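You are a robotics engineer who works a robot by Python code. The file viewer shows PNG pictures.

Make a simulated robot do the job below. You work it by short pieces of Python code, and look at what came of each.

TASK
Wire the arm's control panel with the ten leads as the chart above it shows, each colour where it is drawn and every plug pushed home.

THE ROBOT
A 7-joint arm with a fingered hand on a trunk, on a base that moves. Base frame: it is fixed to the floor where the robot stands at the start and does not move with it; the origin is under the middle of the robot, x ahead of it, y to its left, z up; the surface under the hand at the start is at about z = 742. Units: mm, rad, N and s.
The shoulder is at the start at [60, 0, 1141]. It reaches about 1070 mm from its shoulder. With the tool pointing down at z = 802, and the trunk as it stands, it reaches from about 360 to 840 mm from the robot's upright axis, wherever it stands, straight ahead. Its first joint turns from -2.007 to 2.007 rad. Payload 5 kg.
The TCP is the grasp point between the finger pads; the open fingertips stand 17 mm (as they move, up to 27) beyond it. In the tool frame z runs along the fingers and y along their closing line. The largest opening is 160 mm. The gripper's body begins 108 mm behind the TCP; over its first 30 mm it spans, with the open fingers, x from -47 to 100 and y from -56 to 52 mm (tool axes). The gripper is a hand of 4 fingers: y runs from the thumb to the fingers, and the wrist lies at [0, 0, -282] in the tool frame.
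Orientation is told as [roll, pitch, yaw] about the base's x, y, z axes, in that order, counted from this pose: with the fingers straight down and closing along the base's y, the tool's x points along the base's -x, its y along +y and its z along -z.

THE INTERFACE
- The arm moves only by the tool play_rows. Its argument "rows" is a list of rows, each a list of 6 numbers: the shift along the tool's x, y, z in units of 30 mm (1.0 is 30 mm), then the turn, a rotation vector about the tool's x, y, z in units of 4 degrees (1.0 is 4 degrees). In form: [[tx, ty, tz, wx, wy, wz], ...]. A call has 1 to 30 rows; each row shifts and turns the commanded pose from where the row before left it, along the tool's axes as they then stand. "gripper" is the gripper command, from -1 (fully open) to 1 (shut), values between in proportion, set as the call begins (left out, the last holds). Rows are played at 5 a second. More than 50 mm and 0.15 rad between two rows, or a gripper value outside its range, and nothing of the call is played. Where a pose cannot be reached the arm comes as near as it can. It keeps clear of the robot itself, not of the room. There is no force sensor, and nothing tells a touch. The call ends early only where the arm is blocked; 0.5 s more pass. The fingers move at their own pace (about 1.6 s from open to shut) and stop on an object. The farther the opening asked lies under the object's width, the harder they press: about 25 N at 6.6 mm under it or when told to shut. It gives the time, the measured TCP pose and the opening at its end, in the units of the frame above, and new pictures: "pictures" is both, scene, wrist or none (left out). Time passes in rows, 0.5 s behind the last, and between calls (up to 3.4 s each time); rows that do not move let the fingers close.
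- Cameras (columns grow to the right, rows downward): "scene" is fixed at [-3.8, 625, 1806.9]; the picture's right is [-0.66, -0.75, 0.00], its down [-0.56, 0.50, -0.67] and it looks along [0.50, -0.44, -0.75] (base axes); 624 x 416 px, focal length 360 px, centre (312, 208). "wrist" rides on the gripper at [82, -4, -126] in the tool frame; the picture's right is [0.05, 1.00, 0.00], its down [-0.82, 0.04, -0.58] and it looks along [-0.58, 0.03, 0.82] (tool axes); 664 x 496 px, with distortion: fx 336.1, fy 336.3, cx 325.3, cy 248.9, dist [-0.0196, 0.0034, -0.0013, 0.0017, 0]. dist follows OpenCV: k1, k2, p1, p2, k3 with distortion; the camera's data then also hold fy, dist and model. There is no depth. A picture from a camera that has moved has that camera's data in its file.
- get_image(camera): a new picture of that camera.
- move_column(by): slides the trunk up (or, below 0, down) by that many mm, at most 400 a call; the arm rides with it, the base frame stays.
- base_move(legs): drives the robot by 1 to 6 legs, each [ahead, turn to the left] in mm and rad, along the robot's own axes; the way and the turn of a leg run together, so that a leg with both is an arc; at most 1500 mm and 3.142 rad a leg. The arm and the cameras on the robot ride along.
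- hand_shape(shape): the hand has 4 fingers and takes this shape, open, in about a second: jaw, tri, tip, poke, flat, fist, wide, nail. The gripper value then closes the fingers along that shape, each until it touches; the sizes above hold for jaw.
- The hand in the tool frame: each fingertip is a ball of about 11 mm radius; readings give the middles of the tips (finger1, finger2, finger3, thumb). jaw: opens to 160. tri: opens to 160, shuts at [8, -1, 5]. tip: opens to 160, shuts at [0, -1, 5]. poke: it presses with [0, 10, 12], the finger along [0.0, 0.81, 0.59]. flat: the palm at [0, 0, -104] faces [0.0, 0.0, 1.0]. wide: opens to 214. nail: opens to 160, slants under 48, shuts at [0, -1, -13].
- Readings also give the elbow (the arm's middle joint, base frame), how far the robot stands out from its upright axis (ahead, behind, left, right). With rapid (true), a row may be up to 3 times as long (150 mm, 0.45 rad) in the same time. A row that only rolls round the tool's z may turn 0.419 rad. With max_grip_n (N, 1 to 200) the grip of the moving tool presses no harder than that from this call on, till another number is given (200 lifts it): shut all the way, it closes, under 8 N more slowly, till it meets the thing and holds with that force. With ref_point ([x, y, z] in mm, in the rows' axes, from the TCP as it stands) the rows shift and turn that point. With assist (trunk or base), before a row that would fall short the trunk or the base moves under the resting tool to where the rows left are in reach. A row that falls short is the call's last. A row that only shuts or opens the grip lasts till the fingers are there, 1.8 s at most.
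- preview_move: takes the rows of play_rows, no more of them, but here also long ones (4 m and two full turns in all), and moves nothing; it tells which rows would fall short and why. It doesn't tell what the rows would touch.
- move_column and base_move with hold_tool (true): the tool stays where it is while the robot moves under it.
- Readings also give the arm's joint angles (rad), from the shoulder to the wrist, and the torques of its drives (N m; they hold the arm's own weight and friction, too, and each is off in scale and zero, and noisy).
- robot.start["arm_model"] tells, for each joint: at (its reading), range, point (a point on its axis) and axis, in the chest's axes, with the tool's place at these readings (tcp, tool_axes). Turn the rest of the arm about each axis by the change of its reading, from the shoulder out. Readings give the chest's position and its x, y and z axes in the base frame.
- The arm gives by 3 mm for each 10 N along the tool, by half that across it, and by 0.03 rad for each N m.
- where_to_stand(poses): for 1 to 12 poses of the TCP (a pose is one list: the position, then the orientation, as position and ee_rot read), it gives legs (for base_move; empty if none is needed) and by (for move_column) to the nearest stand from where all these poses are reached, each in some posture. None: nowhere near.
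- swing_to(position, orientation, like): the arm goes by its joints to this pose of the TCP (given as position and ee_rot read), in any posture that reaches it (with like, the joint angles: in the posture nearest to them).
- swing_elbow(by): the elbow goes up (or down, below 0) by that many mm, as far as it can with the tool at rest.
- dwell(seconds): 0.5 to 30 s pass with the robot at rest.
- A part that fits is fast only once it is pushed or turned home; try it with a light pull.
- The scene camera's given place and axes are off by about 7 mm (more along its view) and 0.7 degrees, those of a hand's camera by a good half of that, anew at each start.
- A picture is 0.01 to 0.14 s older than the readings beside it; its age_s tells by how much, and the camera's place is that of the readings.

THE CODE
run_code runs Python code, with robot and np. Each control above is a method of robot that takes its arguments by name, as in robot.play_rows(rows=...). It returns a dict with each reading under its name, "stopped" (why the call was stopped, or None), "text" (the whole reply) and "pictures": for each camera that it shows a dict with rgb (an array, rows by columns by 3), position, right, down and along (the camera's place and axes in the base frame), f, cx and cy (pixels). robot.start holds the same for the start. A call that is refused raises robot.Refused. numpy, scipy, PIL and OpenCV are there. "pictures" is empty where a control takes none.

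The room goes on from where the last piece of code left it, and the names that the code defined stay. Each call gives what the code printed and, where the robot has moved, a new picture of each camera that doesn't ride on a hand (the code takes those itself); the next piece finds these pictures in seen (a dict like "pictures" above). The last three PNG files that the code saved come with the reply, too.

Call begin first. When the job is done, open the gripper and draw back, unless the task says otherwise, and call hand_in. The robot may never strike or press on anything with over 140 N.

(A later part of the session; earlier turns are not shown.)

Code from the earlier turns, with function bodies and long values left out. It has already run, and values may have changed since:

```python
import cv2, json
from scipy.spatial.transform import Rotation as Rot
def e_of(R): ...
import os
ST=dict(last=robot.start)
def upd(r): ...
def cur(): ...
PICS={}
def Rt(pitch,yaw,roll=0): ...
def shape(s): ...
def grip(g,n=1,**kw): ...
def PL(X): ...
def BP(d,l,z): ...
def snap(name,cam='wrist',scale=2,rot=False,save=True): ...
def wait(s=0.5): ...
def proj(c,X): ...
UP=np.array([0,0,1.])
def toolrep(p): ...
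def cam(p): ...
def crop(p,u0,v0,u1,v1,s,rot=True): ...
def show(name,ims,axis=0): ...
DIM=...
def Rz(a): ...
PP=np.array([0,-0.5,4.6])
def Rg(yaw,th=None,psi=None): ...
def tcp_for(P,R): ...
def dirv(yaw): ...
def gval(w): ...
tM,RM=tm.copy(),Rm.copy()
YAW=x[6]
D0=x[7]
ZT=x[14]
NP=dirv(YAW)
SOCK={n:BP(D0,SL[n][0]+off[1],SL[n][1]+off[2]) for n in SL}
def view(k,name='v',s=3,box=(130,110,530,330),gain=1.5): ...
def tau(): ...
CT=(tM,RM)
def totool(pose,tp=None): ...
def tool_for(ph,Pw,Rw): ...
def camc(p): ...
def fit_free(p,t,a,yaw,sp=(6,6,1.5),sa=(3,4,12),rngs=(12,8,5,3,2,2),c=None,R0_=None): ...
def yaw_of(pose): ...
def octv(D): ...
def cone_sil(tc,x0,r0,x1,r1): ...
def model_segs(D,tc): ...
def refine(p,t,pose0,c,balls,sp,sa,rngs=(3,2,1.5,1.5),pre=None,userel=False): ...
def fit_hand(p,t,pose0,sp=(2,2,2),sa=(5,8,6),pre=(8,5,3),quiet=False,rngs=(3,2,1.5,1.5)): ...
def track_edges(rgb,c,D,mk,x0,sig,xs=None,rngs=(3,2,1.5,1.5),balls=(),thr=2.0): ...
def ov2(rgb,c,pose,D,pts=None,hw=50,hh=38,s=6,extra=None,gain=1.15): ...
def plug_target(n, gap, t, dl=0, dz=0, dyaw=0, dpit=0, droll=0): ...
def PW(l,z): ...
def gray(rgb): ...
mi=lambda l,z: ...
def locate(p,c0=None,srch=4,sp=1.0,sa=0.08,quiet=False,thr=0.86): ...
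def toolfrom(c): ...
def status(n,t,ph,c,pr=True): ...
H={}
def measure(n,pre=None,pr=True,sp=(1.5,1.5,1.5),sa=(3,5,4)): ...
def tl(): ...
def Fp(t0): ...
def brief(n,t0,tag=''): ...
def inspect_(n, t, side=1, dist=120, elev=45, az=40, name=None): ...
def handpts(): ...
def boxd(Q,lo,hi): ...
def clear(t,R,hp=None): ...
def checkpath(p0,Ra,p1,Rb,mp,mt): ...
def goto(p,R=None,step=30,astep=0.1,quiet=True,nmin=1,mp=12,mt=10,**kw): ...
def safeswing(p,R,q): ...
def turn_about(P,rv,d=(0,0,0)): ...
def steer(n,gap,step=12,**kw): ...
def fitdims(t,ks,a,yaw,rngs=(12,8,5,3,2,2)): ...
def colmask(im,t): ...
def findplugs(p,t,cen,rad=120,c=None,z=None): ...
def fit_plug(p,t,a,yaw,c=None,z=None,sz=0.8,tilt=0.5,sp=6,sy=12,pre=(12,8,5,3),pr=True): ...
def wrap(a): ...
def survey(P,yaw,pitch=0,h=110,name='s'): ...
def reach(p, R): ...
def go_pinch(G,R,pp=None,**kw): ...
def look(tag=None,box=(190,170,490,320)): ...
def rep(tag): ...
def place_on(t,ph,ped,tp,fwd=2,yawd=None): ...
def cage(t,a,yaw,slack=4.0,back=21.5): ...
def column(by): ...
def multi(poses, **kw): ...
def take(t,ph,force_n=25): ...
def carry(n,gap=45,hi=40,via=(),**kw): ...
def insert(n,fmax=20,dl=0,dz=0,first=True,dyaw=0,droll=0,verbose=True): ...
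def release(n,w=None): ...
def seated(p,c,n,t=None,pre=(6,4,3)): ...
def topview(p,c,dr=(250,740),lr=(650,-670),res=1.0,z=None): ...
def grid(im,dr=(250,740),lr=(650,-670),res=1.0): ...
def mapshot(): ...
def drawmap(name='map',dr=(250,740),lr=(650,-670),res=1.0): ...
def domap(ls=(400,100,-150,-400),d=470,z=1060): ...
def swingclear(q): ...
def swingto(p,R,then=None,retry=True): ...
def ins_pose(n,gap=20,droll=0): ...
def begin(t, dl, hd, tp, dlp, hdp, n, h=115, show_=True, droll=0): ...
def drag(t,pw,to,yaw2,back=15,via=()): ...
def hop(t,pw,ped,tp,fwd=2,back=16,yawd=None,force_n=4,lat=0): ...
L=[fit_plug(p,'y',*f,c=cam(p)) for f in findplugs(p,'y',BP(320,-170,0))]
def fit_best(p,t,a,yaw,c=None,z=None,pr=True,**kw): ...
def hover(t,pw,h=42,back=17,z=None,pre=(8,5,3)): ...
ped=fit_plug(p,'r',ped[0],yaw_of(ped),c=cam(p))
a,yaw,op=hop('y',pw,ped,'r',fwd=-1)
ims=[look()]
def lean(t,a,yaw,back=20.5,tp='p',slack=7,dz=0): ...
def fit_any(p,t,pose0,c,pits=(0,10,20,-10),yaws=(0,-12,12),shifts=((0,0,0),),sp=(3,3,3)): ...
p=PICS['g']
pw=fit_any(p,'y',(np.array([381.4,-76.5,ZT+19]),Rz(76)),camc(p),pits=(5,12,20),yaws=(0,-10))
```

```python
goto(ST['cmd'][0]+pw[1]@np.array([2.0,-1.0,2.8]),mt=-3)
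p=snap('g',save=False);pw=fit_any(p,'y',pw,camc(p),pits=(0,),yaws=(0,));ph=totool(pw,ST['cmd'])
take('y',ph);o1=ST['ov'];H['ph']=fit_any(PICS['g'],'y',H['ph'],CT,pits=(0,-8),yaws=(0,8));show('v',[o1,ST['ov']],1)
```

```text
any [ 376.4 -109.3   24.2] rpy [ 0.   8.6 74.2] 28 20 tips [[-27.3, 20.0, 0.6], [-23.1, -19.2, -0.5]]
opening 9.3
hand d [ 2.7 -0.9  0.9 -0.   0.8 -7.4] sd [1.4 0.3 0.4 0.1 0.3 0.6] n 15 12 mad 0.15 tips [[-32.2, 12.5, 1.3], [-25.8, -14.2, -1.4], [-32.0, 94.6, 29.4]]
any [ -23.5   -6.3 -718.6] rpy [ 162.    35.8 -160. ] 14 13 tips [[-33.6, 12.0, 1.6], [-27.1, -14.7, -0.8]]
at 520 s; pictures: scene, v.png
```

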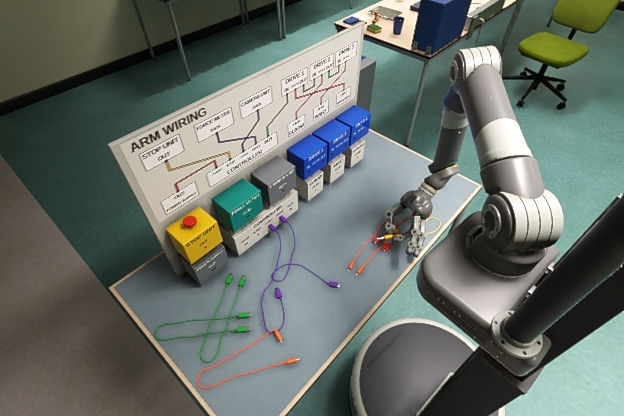

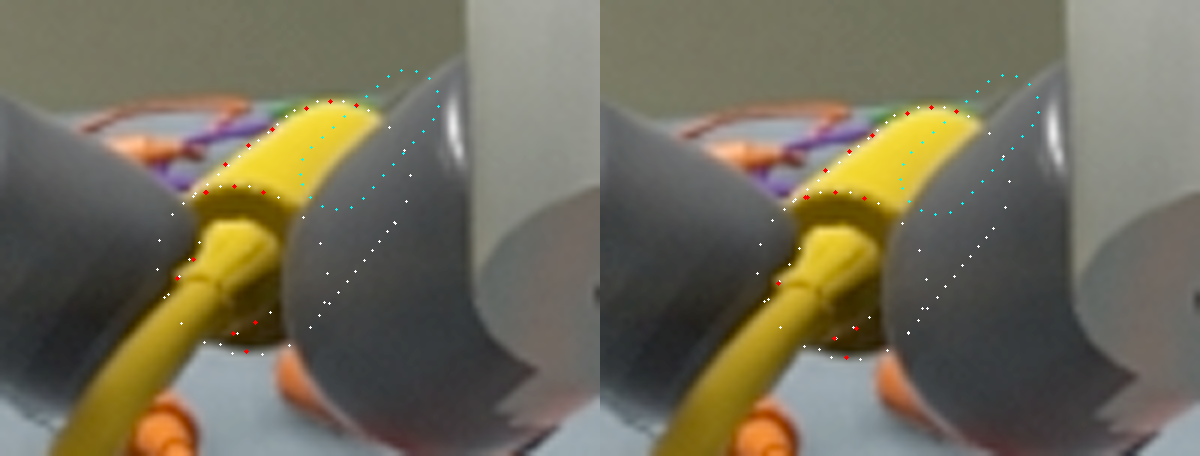

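```python
p=snap('g',save=False);ped=fit_best(p,'r',ped[0],yaw_of(ped));yA=yaw_of(ped);ph=H['ph']
top=np.array([ped[0][0],ped[0][1],ZT+12+6.65])+1*dirv(yA)
def level_round(ph,Rhand):
    # remove the meaningless roll of a round plug: make its z axis point up for this hand pose
    x=ph[1][:,0];z=Rhand.T@UP;z=z-x*(x@z);z/=np.linalg.norm(z);return ph[0],np.array([x,np.cross(z,x),z]).T
ph=level_round(ph,ST['cmd'][1]);t_,R_=tool_for(ph,top,Rz(yA));print(np.degrees(e_of(R_)),clear(t_,R_))
goto(t_+[0,0,12],R_,step=10,astep=0.06,mt=-12);i1=look()
view('g','v2',1.6,(30,20,630,380),1.2)
```

```text
plug r [ 370.2 -100.9    6.3] hd 83.4 n 40 32
[  9.53 -39.27  99.27] (np.float64(235.73666808104946), np.float64(2.3074606975384313), 21, 0)
at 523 s; pictures: scene, v2.png
```

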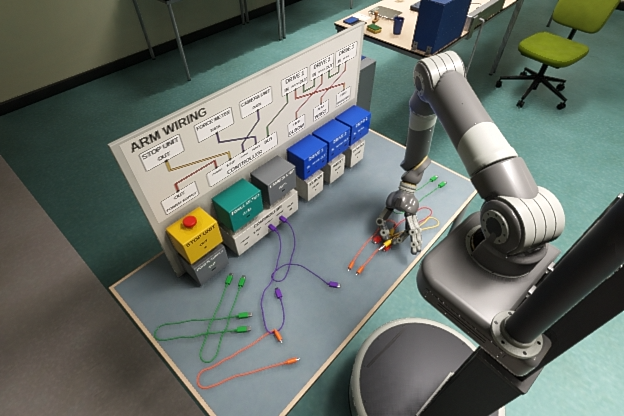

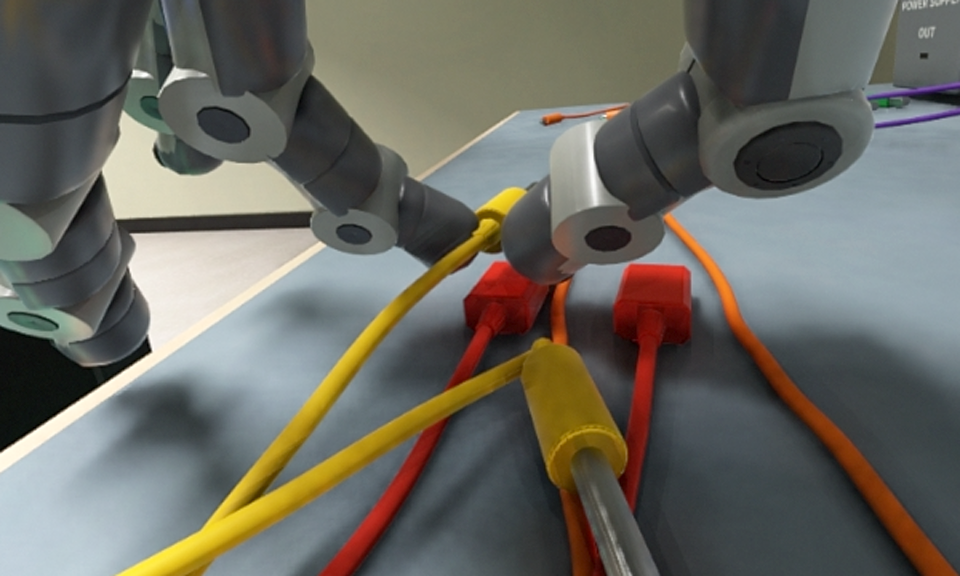

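```python
ph=fit_any(PICS['g'],'y',ph,CT,pits=(0,6),yaws=(0,-8));ph=level_round(ph,ST['cmd'][1]);o1=ST['ov']
ped=fit_best(PICS['g'],'r',ped[0],yaw_of(ped));yA=yaw_of(ped);top=np.array([ped[0][0],ped[0][1],ZT+12+6.65])-1*dirv(yA)
t_,R_=tool_for(ph,top,Rz(yA));goto(t_+[0,0,5],R_,step=5,astep=0.05,mt=-12);goto(t_,R_,step=3,mt=-15);i1=look()
grip(gval(17),max_grip_n=200);i2=look()
pw=fit_any(PICS['g'],'y',(top,Rz(yA)),camc(PICS['g']),pits=(0,8),yaws=(0,-10,10))
show('v',[np.hstack([i1,i2]),np.hstack([o1,ST['ov']])])
```

```text
any [ -23.4   -6.3 -718.5] rpy [ 160.4   36.1 -160.1] 14 12 tips [[-33.6, 12.0, 1.9], [-27.1, -14.7, -1.3]]
plug r [ 370.4 -102.5    6.3] hd 83.7 n 35 29
any [ 372.7 -104.2   20.7] rpy [ 0.3  4.8 82. ] 27 18 tips [[-36.8, 17.8, 2.9], [-23.7, -18.4, -1.3]]
at 526 s; pictures: scene, v.png
```

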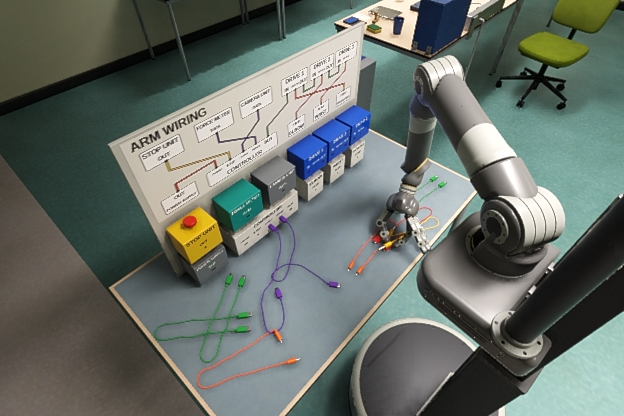

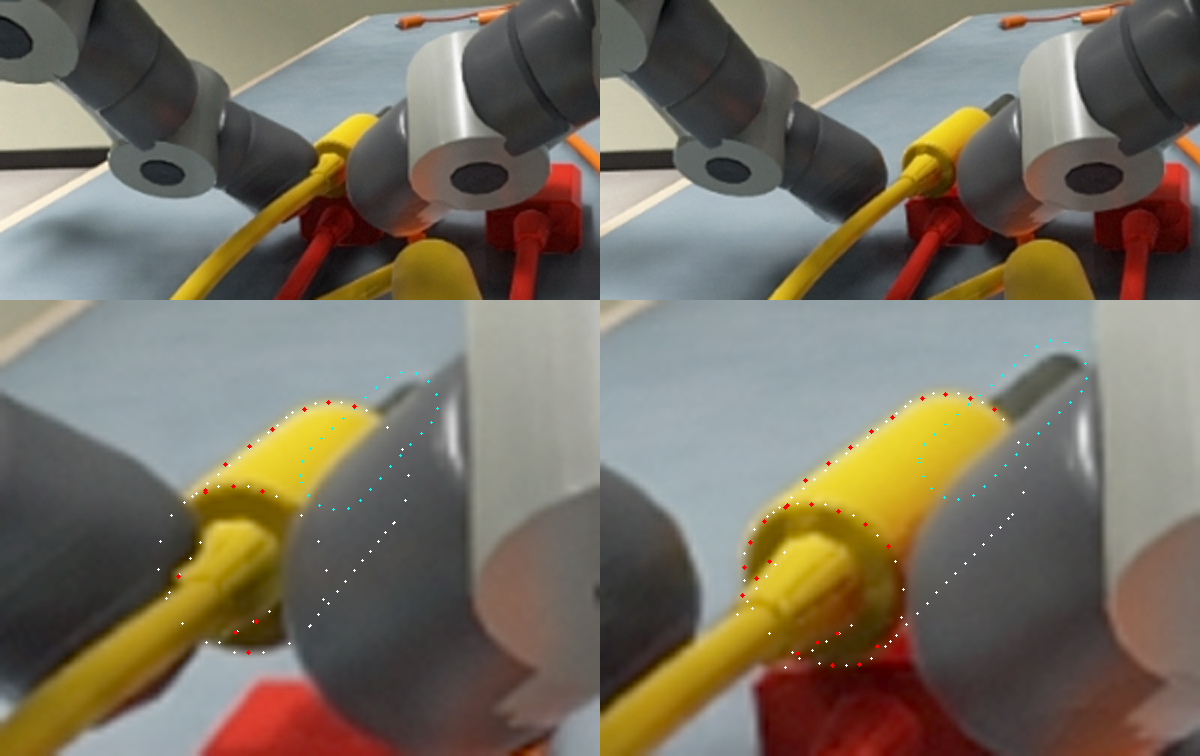

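```python
def centre(t,pw,back=19,dz=0.3,n=3,th=None):
    for i in range(n):
        yaw=yaw_of(pw);R=Rg(yaw,th);G=pw[0]-back*pw[1][:,0]+[0,0,dz]
        if i==0: go_pinch(G,R,step=3,astep=0.05,mt=-5)
        else: goto(ST['cmd'][0]+0.8*pw[1]@np.clip(e,-4,4),mt=-5)
        p=snap('g',save=False);pw=fit_any(p,t,pw,camc(p),pits=(0,),yaws=(0,) if i else (0,-6,6),sp=(2,2,2));ph=totool(pw,ST['cmd'])
        T=(np.array(ST['last']['fingertips'])-ph[0])@ph[1];e=np.array([-back,-1.0,dz])-(T[1]+T[3])/2
        if abs(e[0])<1.6 and abs(e[1])<1.6 and abs(e[2])<1.0: break
    show('v',[look(),cv2.resize(ST['ov'],(600,456))[78:378]],1);return pw,ph
pw,ph=centre('y',pw,th=48)
```

```text
any [ 371.9 -106.8   21. ] rpy [ 0.6  5.8 79.3] 35 25 tips [[-18.3, 18.0, 0.6], [-12.5, -23.8, -2.7]]
any [ 371.8 -105.9   20.9] rpy [ 0.6  6.1 79.5] 35 26 tips [[-21.9, 19.4, 2.0], [-17.7, -21.1, -0.4]]
at 529 s; pictures: scene, v.png
```

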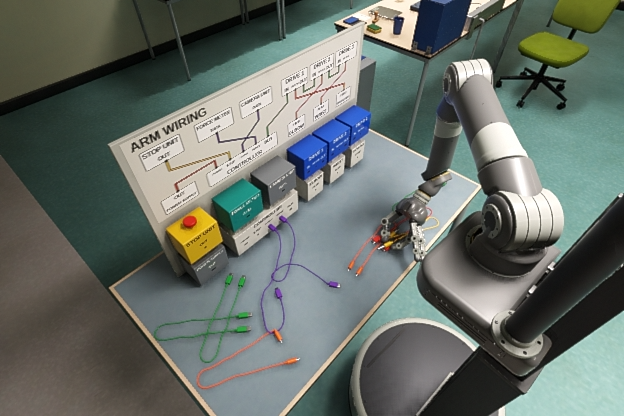

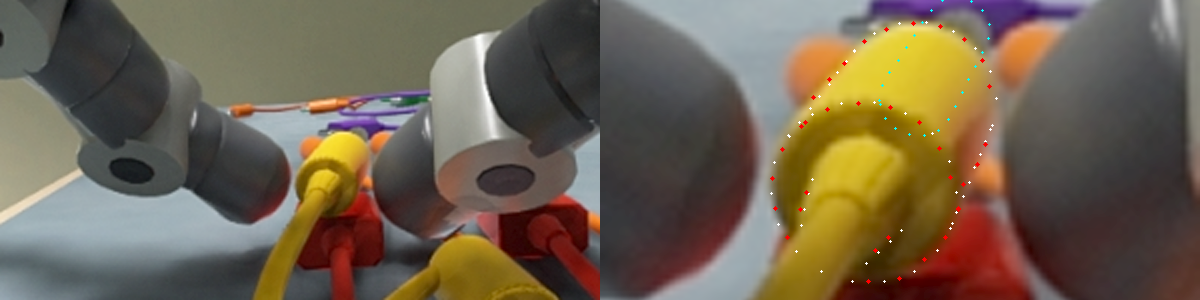

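```python
take('y',ph);o1=ST['ov'];wait(2);p=snap('g',save=False);H['ph']=fit_hand(p,'y',H['ph']);show('v',[o1,ST['ov']],1)
```

```text
opening 11.6
hand d [ 0.7 -0.5  0.5 -0.  -1.   2.1] sd [0.8 0.1 0.2 0.1 0.3 0.3] n 27 19 mad 0.22 tips [[-21.3, 15.9, 1.4], [-20.7, -16.8, 0.1], [-6.2, 94.6, 29.3]]
hand d [ 0.1  0.  -0.   0.  -0.1  0. ] sd [0.8 0.1 0.2 0.1 0.3 0.3] n 27 19 mad 0.22 tips [[-21.4, 15.8, 1.4], [-20.8, -16.9, 0.1], [-6.3, 94.6, 29.4]]
at 535 s; pictures: scene, v.png
```

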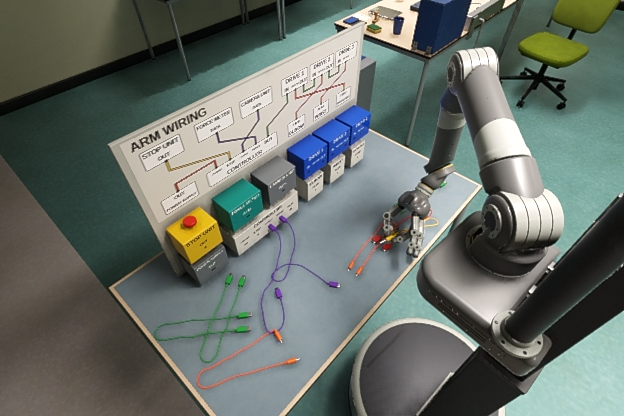

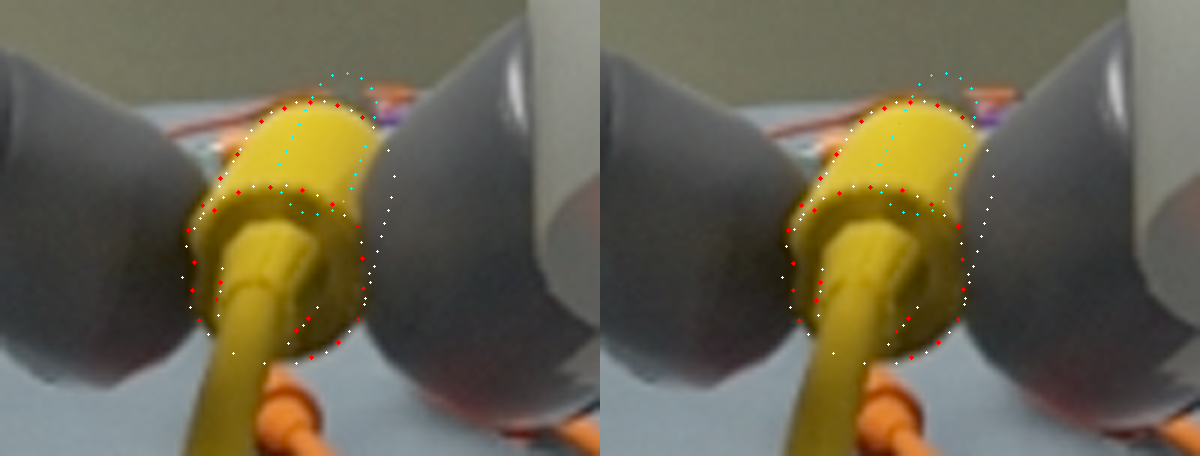

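```python
_ms=model_segs
def model_segs(D,tc):
    segs=_ms(D,tc)
    if D.get('usetip'):
        r=D['tw']/2;segs+=[(a,b,'t') for a,b in cone_sil(tc,0,r,D['tl']-2.5,r)]
    return segs
def via_at(d,l,h,hd):
    return tool_for(H['ph'],BP(d,l,ZT+h),Rz(YAW+hd))
carry('c_stop',gap=35,hi=70,via=[via_at(420,-100,260,60),via_at(540,80,260,10)]);show('v',[ST['ov']]);view('g','v2',1.6,(30,100,630,400),1.2)
```

```text
Traceback (most recent call last):
  File "code90", line 10, in <module>
    carry('c_stop',gap=35,hi=70,via=[via_at(420,-100,260,60),via_at(540,80,260,10)]);show('v',[ST['ov']]);view('g','v2',1.6,(30,100,630,400),1.2)
    ~~~~~^^^^^^^^^^^^^^^^^^^^^^^^^^^^^^^^^^^^^^^^^^^^^^^^^^^^^^^^^^^^^^^^^^^^^^^^^^^
  File "code74", line 11, in carry
    if 'every row' not in tx: raise Exception(tx)
                              ^^^^^^^^^^^^^^^^^^^
Exception: would fall short: row 5, 6, 7 (row 5: joint 4 at its end (1 is at the shoulder); short by 9.0 mm and 0.035 rad; another posture of the arm reaches the last pose; with assist the robot looks for a place from which the rows are in reach)
at 535 s; pictures: scene
```

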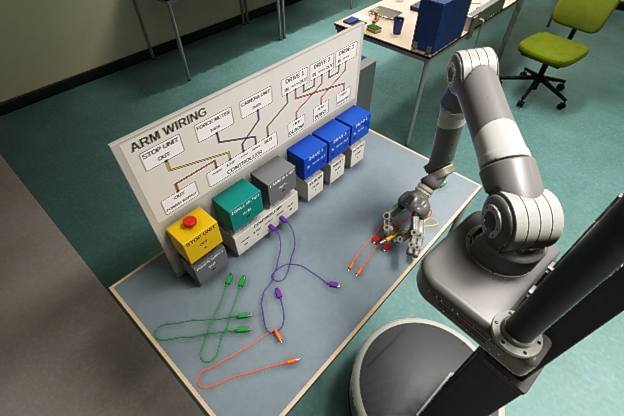

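```python
carry('c_stop',gap=35,hi=70,via=[via_at(500,-90,220,70),via_at(610,90,220,25)]);show('v',[ST['ov']]);view('g','v2',1.6,(30,100,630,400),1.2)
```

```text
q [-0.43  1.08  0.02  2.02  0.39 -0.8  -1.27]
hand d [-2.8 -0.3  1.   0.   0.7  1.3] sd [1.  0.2 0.3 0.1 0.2 0.3] n 22 17 mad 0.18 tips [[-18.5, 15.6, 0.4], [-17.4, -15.7, -0.7], [-2.6, 93.9, 27.3]]
nloc 21 tip rel socket (in,left,up) [-39.12   1.37   1.52] roll,pitch,yaw [-0.2 -0.4  1.4]
at 546 s; pictures: scene, v.png, v2.png
```

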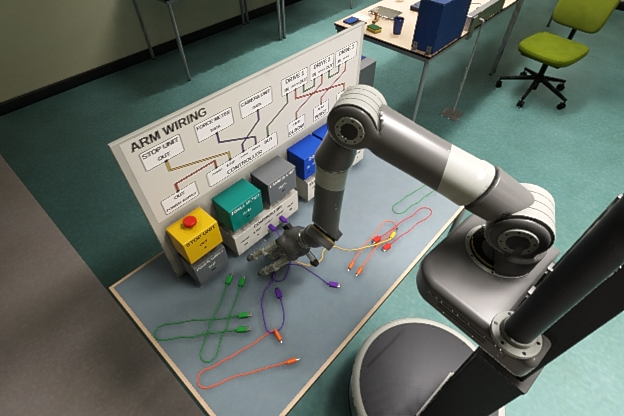

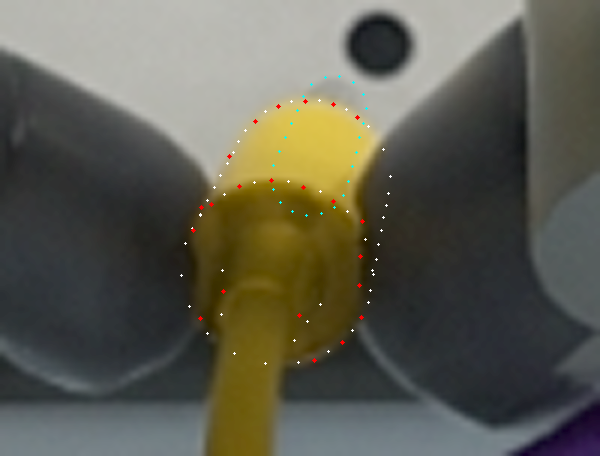

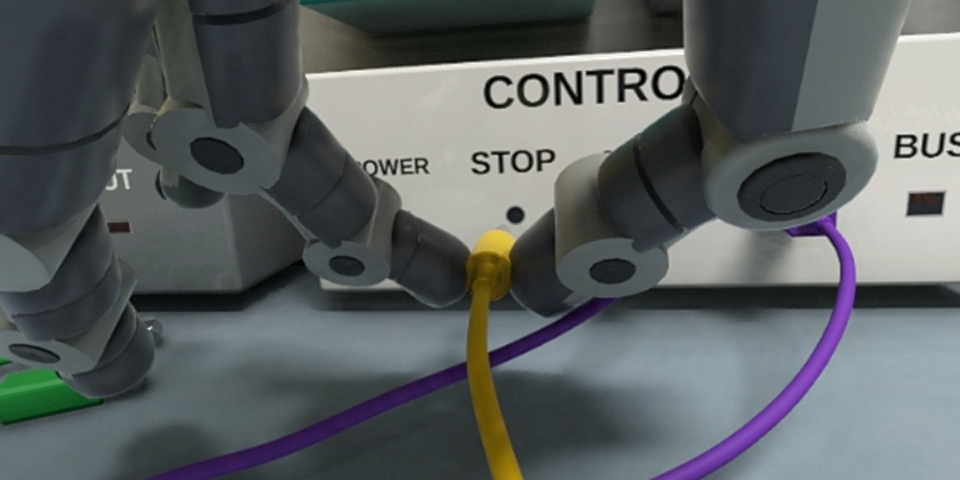

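```python
def f3gap():
    t,R=toolfrom(H['c']);return D0-(t+R@np.array(ST['last']['fingertips'][2]))@NP-10
def brief(n,t0,tag='',ax=0.4,pr=True):
    e,ang=measure(n,pr=False,sp=(ax,1.5,1.5));T=(np.array(ST['last']['fingertips'])[[1,3,2]]-H['ph'][0])@H['ph'][1]
    lag=PL(toolfrom(H['c'])[0]-ST['cmd'][0]);F=Fp(t0)
    if pr: print(tag,'tip',e.round(1),'py',ang[1:].round(1),'F %.0f'%F[0],'lag %.1f'%lag[0],'gx %.1f f3 %.0f'%(T[:2,0].mean(),f3gap()),'n',ST['nloc'])
    return e,ang,F,lag
def insert(n,fmax=20,dl=0,dz=0,first=True,dyaw=0,droll=0,ymax=4):
    t=H['t'];tl=DIM[t]['tl'];aim=np.array([0,dl,dz]);kw=dict(dl=dl,dz=dz,dyaw=dyaw,droll=droll)
    if first:
        steer(n,18,**kw);e,ang=measure(n,pr=False,sp=(0.5,1.5,1.5));steer(n,9,**kw)
    t0=tau();ST['t0']=t0;e,ang,F,lag=brief(n,t0,'s');lag0=lag[0];turned=0;ST['lag']=0
    up=Rot.from_rotvec(NP*np.radians(droll)).apply(UP)
    for i in range(50):
        rv=np.zeros(3)
        if e[0]<0.5:
            err=(e-aim)*[0,1,1];far=np.linalg.norm(err)
            d=-0.55*err+[2.0 if (e[0]<-4.5 or far<0.7) else 0,0,0]
            if e[0]>-4.5 and far>=0.7 and i>12: d[0]=1.0
        else:
            d=np.array([2.2 if tl<20 or e[0]<5 or e[0]>tl-7 else 4,0,0])
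            if e[0]>3 and f3gap()<min(7,tl-e[0]+1.5) and turned<ymax: rv=up*1.0;turned+=1
        Q=Rot.from_rotvec(np.radians(rv)).as_matrix();tc,Rc=ST['cmd'];P=tc+Rc@PP
        goto(P+Q@(tc-P)+BP(*d),Q@Rc,mp=-25);e,ang,F,lag=brief(n,t0,i,ax=0.3 if F[0]>-4 else 0.8,pr=e[0]>-4);ST['lag']=lag[0]-lag0
        if e[0]<2.0 and (F[0]<-9 or ST['lag']<-4.5): print('JAM at the mouth');goto(ST['cmd'][0]+BP(ST['lag']-5,0,0),mp=-25);return False
        if F[0]<-fmax or ST['lag']<-11: break
        if abs(ang[1])>7 or abs(ang[2])>8: print('plug askew');return False
    return e[0]
ph=H['ph'];v=ph[0]-tM;v/=np.linalg.norm(v);H['ph']=(ph[0]+1.5*v,ph[1])
r_=insert('c_stop');view('g','v',2,(130,150,530,330),1.2)
```

```text
s tip [-9.4 -0.9  1.5] py [ 0.2 -0.3] F 0 lag -0.8 gx -19.1 f3 33 n 16
3 tip [-3. -0. -0.] py [ 0.3 -0.2] F -2 lag -0.0 gx -18.8 f3 26 n 13
4 tip [-1.2  0.1  0.2] py [ 0.8 -0.3] F -2 lag -0.2 gx -18.8 f3 24 n 12
5 tip [ 0.9 -0.1  1.1] py [ 1.5 -0.6] F -2 lag -0.1 gx -18.8 f3 22 n 12
6 tip [ 3.6 -0.1  1.2] py [ 1.7 -0.7] F -2 lag 0.4 gx -18.8 f3 20 n 11
7 tip [ 5.2 -0.2  1.3] py [ 1.9 -0.9] F -3 lag -0.2 gx -18.8 f3 18 n 11
8 tip [ 7.8 -0.4  1.4] py [ 2.2 -0.9] F -6 lag -1.6 gx -19.0 f3 16 n 11
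9 tip [ 9.4 -0.5  1.3] py [ 1.7 -1.5] F -9 lag -3.6 gx -18.5 f3 13 n 12
10 tip [13.7 -0.1  1.2] py [ 1.6 -0.7] F -10 lag -3.1 gx -18.5 f3 9 n 12
11 tip [14.3 -0.1  1.1] py [ 1.3 -0.4] F -14 lag -6.2 gx -18.2 f3 8 n 12
12 tip [16.8  0.1  1. ] py [0.9 0. ] F -17 lag -7.7 gx -18.1 f3 5 n 11
13 tip [22.5 -0.1  1.1] py [0.7 0.1] F -11 lag -5.7 gx -17.9 f3 1 n 11
14 tip [26.9 -0.1  1.1] py [0.5 0.6] F -11 lag -5.5 gx -18.0 f3 -2 n 12
15 tip [27.7 -0.1  1. ] py [0.6 0.4] F -16 lag -7.3 gx -18.4 f3 -1 n 13
16 tip [27.8 -0.3  0.9] py [0.6 0. ] F -18 lag -9.2 gx -18.2 f3 0 n 13
17 tip [27.8 -0.3  0.9] py [0.4 0.1] F -22 lag -11.3 gx -18.1 f3 0 n 13
at 557 s; pictures: scene, v.png
```

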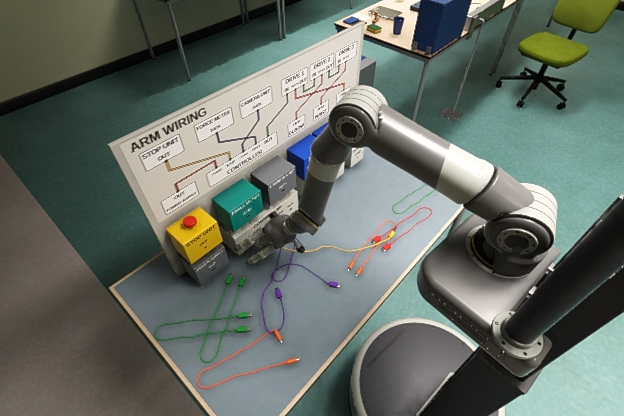

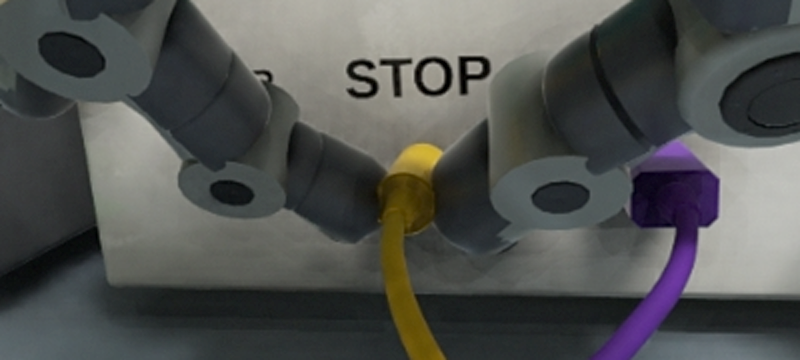

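```python
def release(n,w=None):
    t=H['t'];goto(ST['cmd'][0]+BP(min(0,ST.get('lag',0))+1,0,0),mp=-25);grip(gval(DIM[t]['W']+7 if w is None else w),max_grip_n=200)
    R=ST['cmd'][1];goto(ST['cmd'][0]-R[:,2]*25,mp=-25,step=12);goto(ST['cmd'][0]-R[:,2]*45,mp=-25);goto(ST['cmd'][0]+BP(-40,0,15),mp=0)
def check(ns,az=30,pitch=25,dist=255):
    P=np.mean([SOCK[n] for n in ns],0)-14*NP;R=Rt(pitch,YAW+az);grip(gval(70))
    for k in range(12):
        tt=P-R@(tM+RM@np.array([0,-0.2,1])*(dist+10*k))
        if clear(tt,R)[0]>22: break
    reach(tt,R);wait();p=snap('i',save=False);c=locate(p,quiet=True);ims=[]
    for n in ns:
        seated(p,c,n);m=np.clip(proj(c,SOCK[n]-14*NP).astype(int),[36,28],[627,467]);ims.append(crop(p,m[0]-36,m[1]-28,m[0]+36,m[1]+28,5)[0][::-1,::-1])
    show('v',[(255*np.clip(i/255*1.3,0,1)**0.8).astype(np.uint8) for i in ims],1)
release('c_stop');check(['c_stop','c_cam'])
```

```text
c_stop seated d [-0.5 -0.1 -0.   0.  -1.5 -0.6] sd 0.3 28 25
c_cam seated d [-0.2 -0.1 -0.1  0.  -0.3 -0.1] sd 0.3 36 28
at 565 s; pictures: scene, v.png
```

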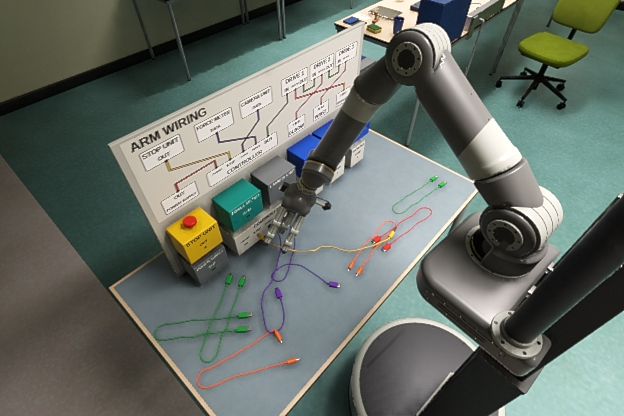

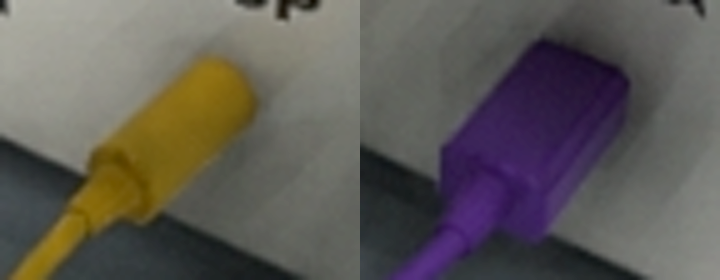

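```python
domap(ls=(250,0,-250),z=1000)
```

```text
swung [-0.55  0.59  0.1   1.85 -0.27  1.1  -1.56] cost 1.4
at 580 s; pictures: scene, map.png
```

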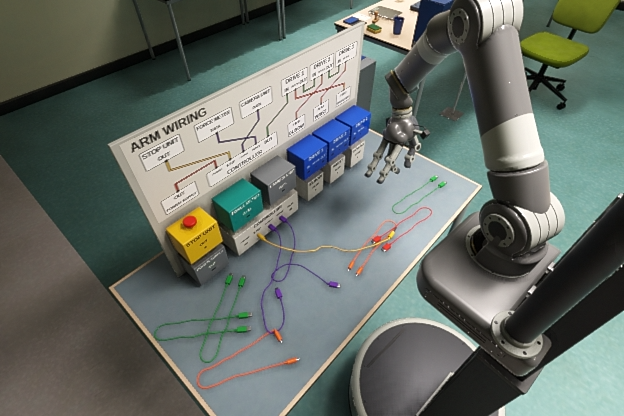

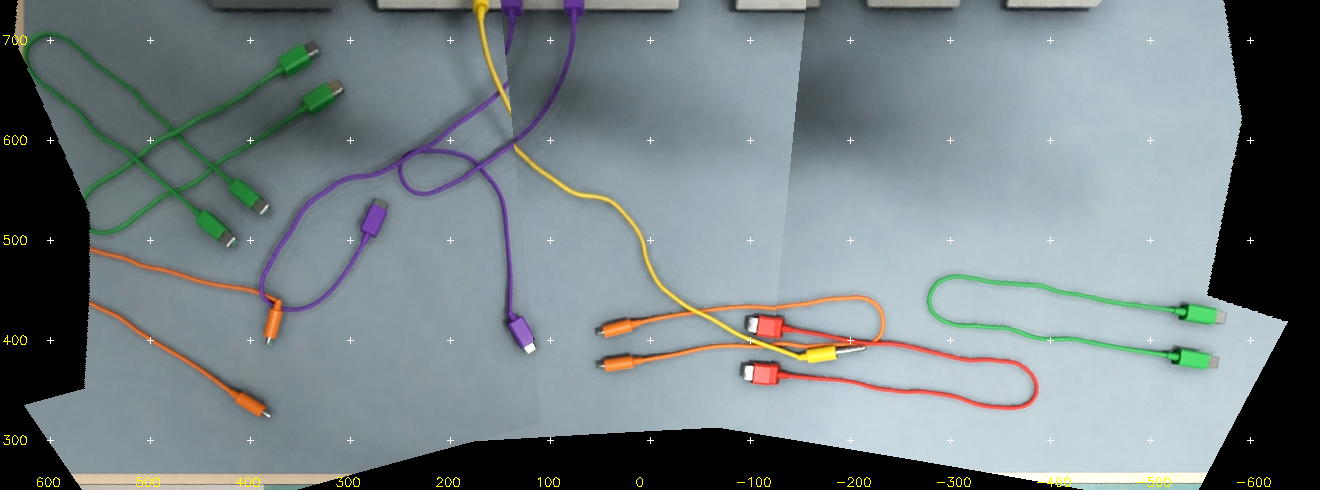

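```python
def base(legs):
    r=upd(robot.base_move(legs=legs));ST['cmd']=cur();print('base',r['robot x, y, heading'],r['stopped'],r['position']);return r
base([[-100,0]])
swingto(BP(540,60,930),Rt(38,YAW));shape('wide');wait()
for P in (BP(560,100,900),BP(560,-100,900)):
    goto(P);wait();p=snap('i',save=False);c=locate(p,srch=12,sp=8,sa=0.6)
shape('tip');grip(gval(26))
```

```text
base [-97.5, -1.2, 0.009] None [366.9, -204.0, 999.6]
swung [-0.38  0.69 -0.16  2.21  0.18 -0.47 -1.31] cost 2.3
locate n 87 87 mad 0.08 d [ 0.19 -0.22 -0.13] [-0.01 -0.13  0.01]
locate n 106 106 mad 0.11 d [-0.33 -0.52 -0.01] [ 0.01  0.05 -0.  ]
at 594 s; pictures: scene
```

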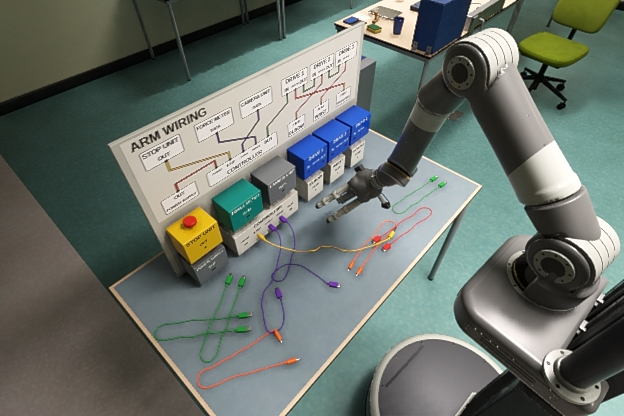

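```python
def drag(t,pw,to,hd,back=15,via=(),press=0):
    # to, via: panel (depth,lateral) of the body's front; hd: heading rel. to the panel normal
    D=DIM[t];grip(gval(D['W']-9 if not D['rd'] else 1),max_grip_n=200);h=D['H']+(4.0 if not D['rd'] else 3.0)-press
    pw=hover(t,pw,back=back,h=48);a,yaw=pw[0],yaw_of(pw);h-=0.7*(toolrep(PICS['g'])[0]-ST['cmd'][0])[2]
    G=a-back*dirv(yaw);G[2]=ZT+h;R=Rt(0,yaw);go_pinch(G,R,step=8,mt=-6);poses=[]
    for xy,y2 in list(via)+[(to,hd)]:
        y2=y2+YAW;f=BP(xy[0],xy[1],ZT+h);G2=f-back*dirv(y2);R2=Rt(0,y2);poses.append((tcp_for(G2,R2),R2,11,0.07))
    multi(poses);go_pinch(G2+[0,0,34],R2,mt=-6,step=17);grip(gval(D['W']+12));p=snap('g',save=False)
    return fit_best(p,t,f,y2,c=cam(p),sp=5,sy=10)
pw,ped=begin('r',(368,-102),84,'p',(395,122),-152,'c_pow',h=200)
```

```text
swung [ 0.04  0.53  0.15  2.2  -0.63  0.55 -2.74] cost 103.1
plug r [376.2 -62.2   6. ] rpy [ 0.1  0.  89.2] n 30 27 mad 0.09
plug p [382.4 163.8   6.2] rpy [  -0.     0.  -143.9] n 14 13 mad 0.16
at 599 s; pictures: scene, v.png
```

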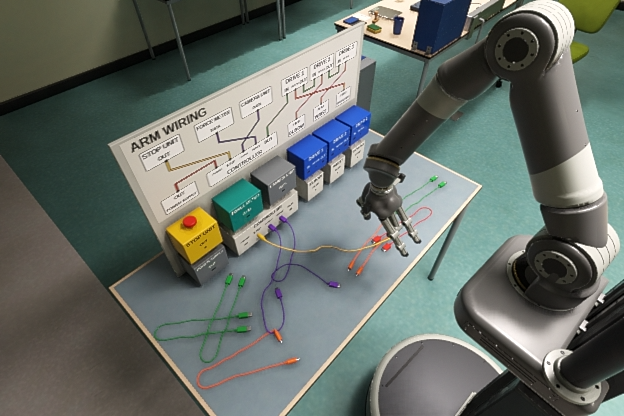

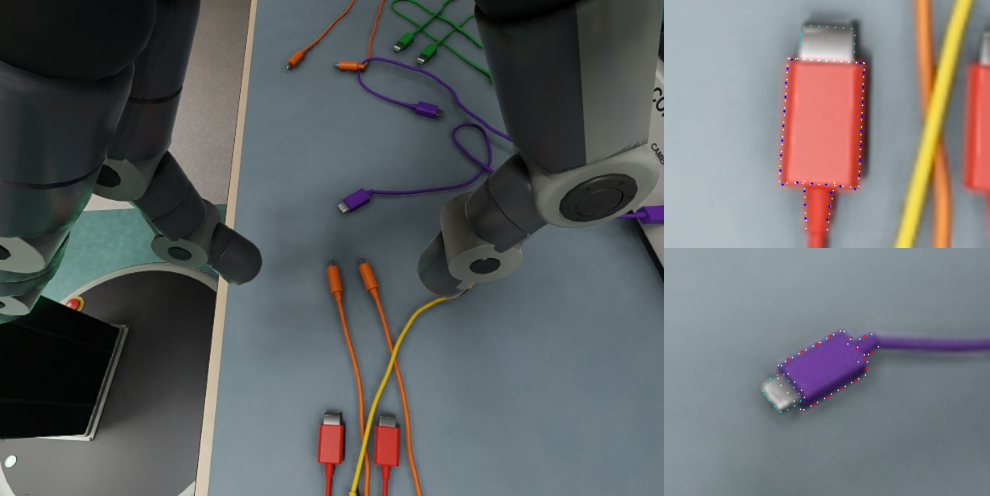

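```python
pw=drag('r',pw,(335,70),62,via=[((335,-50),92),((325,20),90)])
def begin(t,dl,hd,tp,dlp,hdp,n,h=115,droll=0,hdtop=None):
    a=BP(*dl,ZT);ap=BP(*dlp,ZT);y,yp=hd+YAW,hdp+YAW;mid=(a+ap)/2-14*dirv(y);yt=yp if hdtop is None else hdtop+YAW
    if ST['last']['shape']!='tip': shape('tip')
    grip(gval(70),max_grip_n=200)
    Rl=Rg(yt);pl_=tcp_for(ap+[0,0,18]-14*dirv(yp),Rl);pi_,Ri=ins_pose(n,95,droll)
    then=[(a+[0,0,20],Rt(0,y)),(ap+[0,0,30],Rt(0,yt)),(pl_,Rl),(pl_+[0,0,60],Rl),(pi_+[0,0,30],Ri),ins_pose(n,-10,droll)]
    if ST['cmd'][0][2]<ZT+120: goto(np.r_[ST['cmd'][0][:2],ZT+130],mt=-18)
    swingto(*survey(mid,y,-8,h),then=then);wait();p=snap('s',save=False);PICS['g']=p;c=cam(p);out=[];ims=[]
    for tt_,aa,yy in((t,a,y),(tp,ap,yp)):
        fs=[f for f in findplugs(p,tt_,aa,70,c) if np.linalg.norm((f[0]-aa)[:2])<22 and abs(wrap(f[1]-yy))<45]
        f=min(fs,key=lambda f:np.linalg.norm((f[0]-aa)[:2])) if fs else (aa,yy)
        out.append(fit_best(p,tt_,*f,c=c));ims.append(cv2.resize(ST['ov'],(326,248),interpolation=cv2.INTER_AREA))
    show('v',[np.ascontiguousarray(p['rgb'][::-1,::-1]),np.vstack(ims)],1)
    return out
def dlh(pw): return tuple(PL(pw[0])[:2]),wrap(yaw_of(pw)-YAW)
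pw,ped=begin('r',*dlh(pw),'p',*dlh(ped),'c_pow',hdtop=30)
```

```text
plug r [ 367.8 -101.1    8.2] hd 83.6 n 48 40
plug r [337.7  75.6   5.9] hd 62.9 n 16 10
swung [-0.24  0.76  0.13  2.13 -0.65  0.46 -2.03] cost 7.5
Traceback (most recent call last):
  File "code56", line 34, in track_edges
    so=least_squares(res,x,max_nfev=20);x=so.x
  File "code56", line 33, in res
    r=raw(x)/0.3;return np.r_[Wt*np.sign(r)*fs*np.sqrt(np.log1p((r/fs)**2)),(x-x0)/sig]
      ~~~^^^
  File "code56", line 31, in <lambda>
    raw=lambda x:((proj(c,W(P,mk(x)))-E)*N).sum(1)
                          ~^^^^^^^^^
  File "code56", line 6, in <lambda>
    pose=mk(x);tc=(c[0]-pose[0])@pose[1];W=lambda X,pose:pose[0]+X@pose[1].T
                                                                 ~^~~~~~~~~~
ValueError: matmul: Input operand 1 has a mismatch in its core dimension 0, with gufunc signature (n?,k),(k,m?)->(n?,m?) (size 3 is different from 0)
at 614 s; pictures: scene
```

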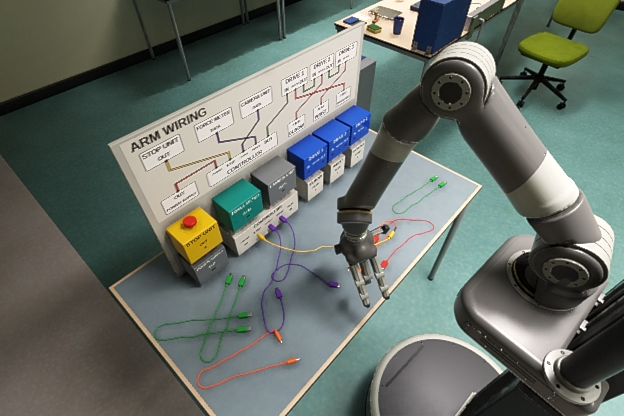

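```python
_fb=fit_best
def fit_best(p,t,a,yaw,c=None,z=None,pr=True,**kw):
    c=camc(p) if c is None else c;a=np.array(a,float);best=None
    def tr(f,kw):
        nonlocal best
        try: pose=fit_plug(p,t,*f,c=c,z=z,pr=False,**kw)
        except Exception: return
        sc=ST['info']['nin']-0.5*ST['info']['n']
        cen=proj(c,pose[0]-pose[1][:,0]*np.array([[8],[14],[22]])).astype(int)
        if not(cen.min()>0 and cen[:,0].max()<663 and cen[:,1].max()<495) or not colmask(p['rgb'],t)[cen[:,1],cen[:,0]].any(): return
        if best is None or sc>best[0]+1: best=(sc,pose,ST['info'],ST['ov'])
    tr((a,yaw),kw)
    if best is None or best[2]['nin']<0.72*best[2]['n'] or best[2]['n']<20:
        for f in [f for f in findplugs(p,t,a,50,c,z) if np.linalg.norm((f[0]-a)[:2])<32 and abs(wrap(f[1]-yaw))<50]+[(a+d*dirv(yaw),yaw) for d in(-16,-8,8)]: tr(f,dict(kw,sp=5,sy=10,pre=(12,8,5,3)))
    if best is None or best[2]['nin']<0.5*best[2]['n']:
        show('bad',[np.ascontiguousarray(p['rgb'][::-1,::-1])]);raise Exception('poor fit')
    _,pose,info,ST['ov']=best;ST['info']=info
    if pr: print('plug',t,(PL(pose[0])-[0,0,ZT]).round(1),'hd %.1f'%wrap(yaw_of(pose)-YAW),'n',info['n'],info['nin'])
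    return pose
def lookat(dl,hd,ts='rpgoy',h=170,rad=170):
    if ST['cmd'][0][2]<ZT+100: goto(np.r_[ST['cmd'][0][:2],ZT+110],mt=-18)
    grip(gval(110),max_grip_n=200);P=BP(*dl,ZT);reach(*survey(P,hd+YAW,-12,h));wait();p=snap('s',rot=True,scale=1.3);out={}
    for t in ts:
        for f in findplugs(p,t,P,rad):
            try: out.setdefault(t,[]).append(fit_best(p,t,*f,c=cam(p)))
            except Exception: print('unfit',t,PL(f[0]),wrap(f[1]-YAW))
    if os.path.exists('bad.png'): os.remove('bad.png')
    return out
O=lookat((370,-30),50)
```

```text
plug r [ 416.5 -101.9    5.8] hd 96.7 n 26 19
plug r [330.8 -34.1   6.3] hd 94.4 n 30 25
plug o [376.4  44.7   5.7] hd 98.4 n 16 13
plug o [409.8  47.3   5.8] hd 104.5 n 14 14
plug y [ 388.8 -186.8    6. ] hd -81.9 n 27 27
at 617 s; pictures: scene, s.png
```

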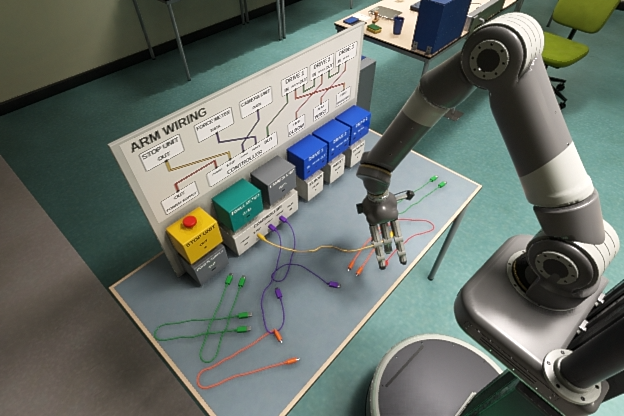

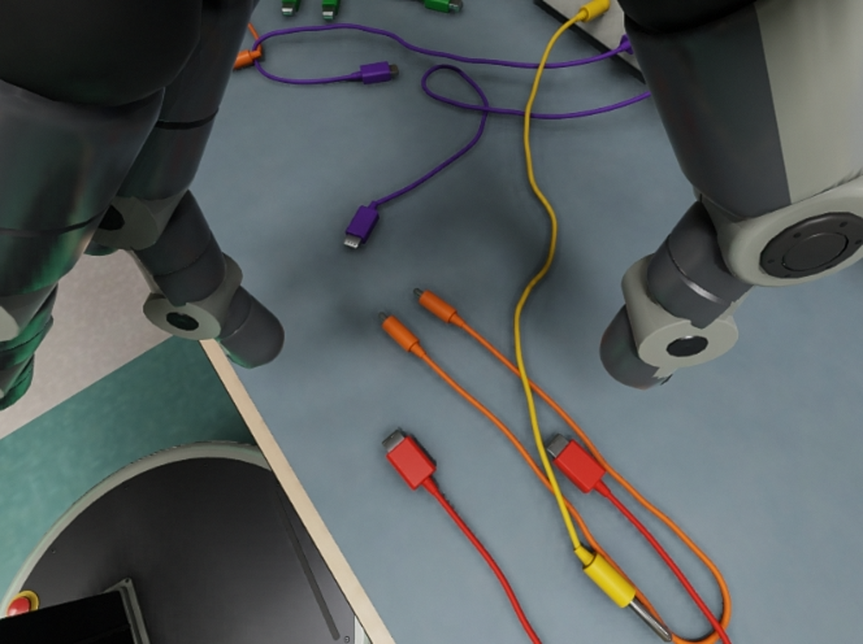

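```python
def hop(t,pw,ped,tp,fwd=1,back=15,hd=None,force_n=4,lat=0,via=(),lift=7):
    D=DIM[t];grip(gval(D['W']+8.5),max_grip_n=200);pw=hover(t,pw,back=back);a,yaw=pw[0],yaw_of(pw);p=PICS['g']
    bias=(toolrep(p)[0]-p['cmd'][0])
    R=Rt(0,yaw);G=a-back*dirv(yaw);G[2]=ZT;go_pinch(G+[0,0,12.7-0.5*bias[2]],R,step=12,mt=-6)
    yA=yaw_of(ped) if hd is None else hd+YAW;pc=ped[0]-ped[1][:,0]*DIM[tp]['L']/2;hp_=DIM[tp]['H'] if tp!='T' else 0
    cen=np.array([pc[0],pc[1],ZT+hp_+D['H']/2])+fwd*dirv(yA)+lat*dirv(yA+90);G2=cen+(D['L']/2-back)*dirv(yA)-0.6*bias;G2[2]=ZT;R2=Rt(0,yA)
    ph=totool((a,Rz(yaw)),(tcp_for(G+[0,0,14.5],R),R));hz=14+max(hp_,12)+lift
    grip(1,max_grip_n=force_n)
    vs=[(tcp_for(BP(*v[0],ZT+hz),Rt(0,v[1]+YAW)),Rt(0,v[1]+YAW),22,0.14) for v in via]
    multi([(tcp_for(G+[0,0,hz],R),R,7,1)]+vs+[(tcp_for(G2+[0,0,hz],R2),R2,22,0.14),(tcp_for(G2+[0,0,17+hp_],R2),R2,5,1)])
    op=ST['last']['opening'];p=snap('g',save=False);ims=[view('g',None,2,(190,170,490,320),1.2)]
    if op<2: show('v',ims);raise Exception('dropped')
    try:
        ph=fit_hand(p,t,ph,sp=(5,1.5,1.5),sa=(3,5,6),pre=(14,9,5,3),quiet=True);c0=toolrep(p)[0]*0.6+ST['cmd'][0]*0.4+R2@(ph[0]-ph[1][:,0]*D['L']/2);d=np.clip((cen-c0)*[1,1,0],-14,14)
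    except Exception: d=np.zeros(3)
    if np.linalg.norm(d)<1.5: d*=0
    multi([(ST['cmd'][0]+d,R2,7,1),(ST['cmd'][0]+d-[0,0,3.6],R2,4,1)])
    grip(gval(D['W']+(3 if D['rd'] else 5)),max_grip_n=200);ims.append(look());show('v',ims,1)
    print('hop opening',op,'corr',d.round(1));return cen+dirv(yA)*D['L']/2,yA
p=PICS['s'];ped=fit_best(p,'p',ped[0],yaw_of(ped),c=cam(p));pw=O['r'][1]
a,yaw=hop('r',pw,ped,'p',hd=dlh(ped)[1]+180,via=[((335,60),70)])
```

```text
plug p [397.5 122.5   6.2] hd -149.0 n 14 13
plug r [330.5 -35.4   8. ] hd 94.1 n 50 41
Traceback (most recent call last):
  File "code99", line 22, in <module>
    a,yaw=hop('r',pw,ped,'p',hd=dlh(ped)[1]+180,via=[((335,60),70)])
          ~~~^^^^^^^^^^^^^^^^^^^^^^^^^^^^^^^^^^^^^^^^^^^^^^^^^^^^^^^
  File "code99", line 13, in hop
    if op<2: show('v',ims);raise Exception('dropped')
                           ^^^^^^^^^^^^^^^^^^^^^^^^^^
Exception: dropped
at 627 s; pictures: scene, v.png
```

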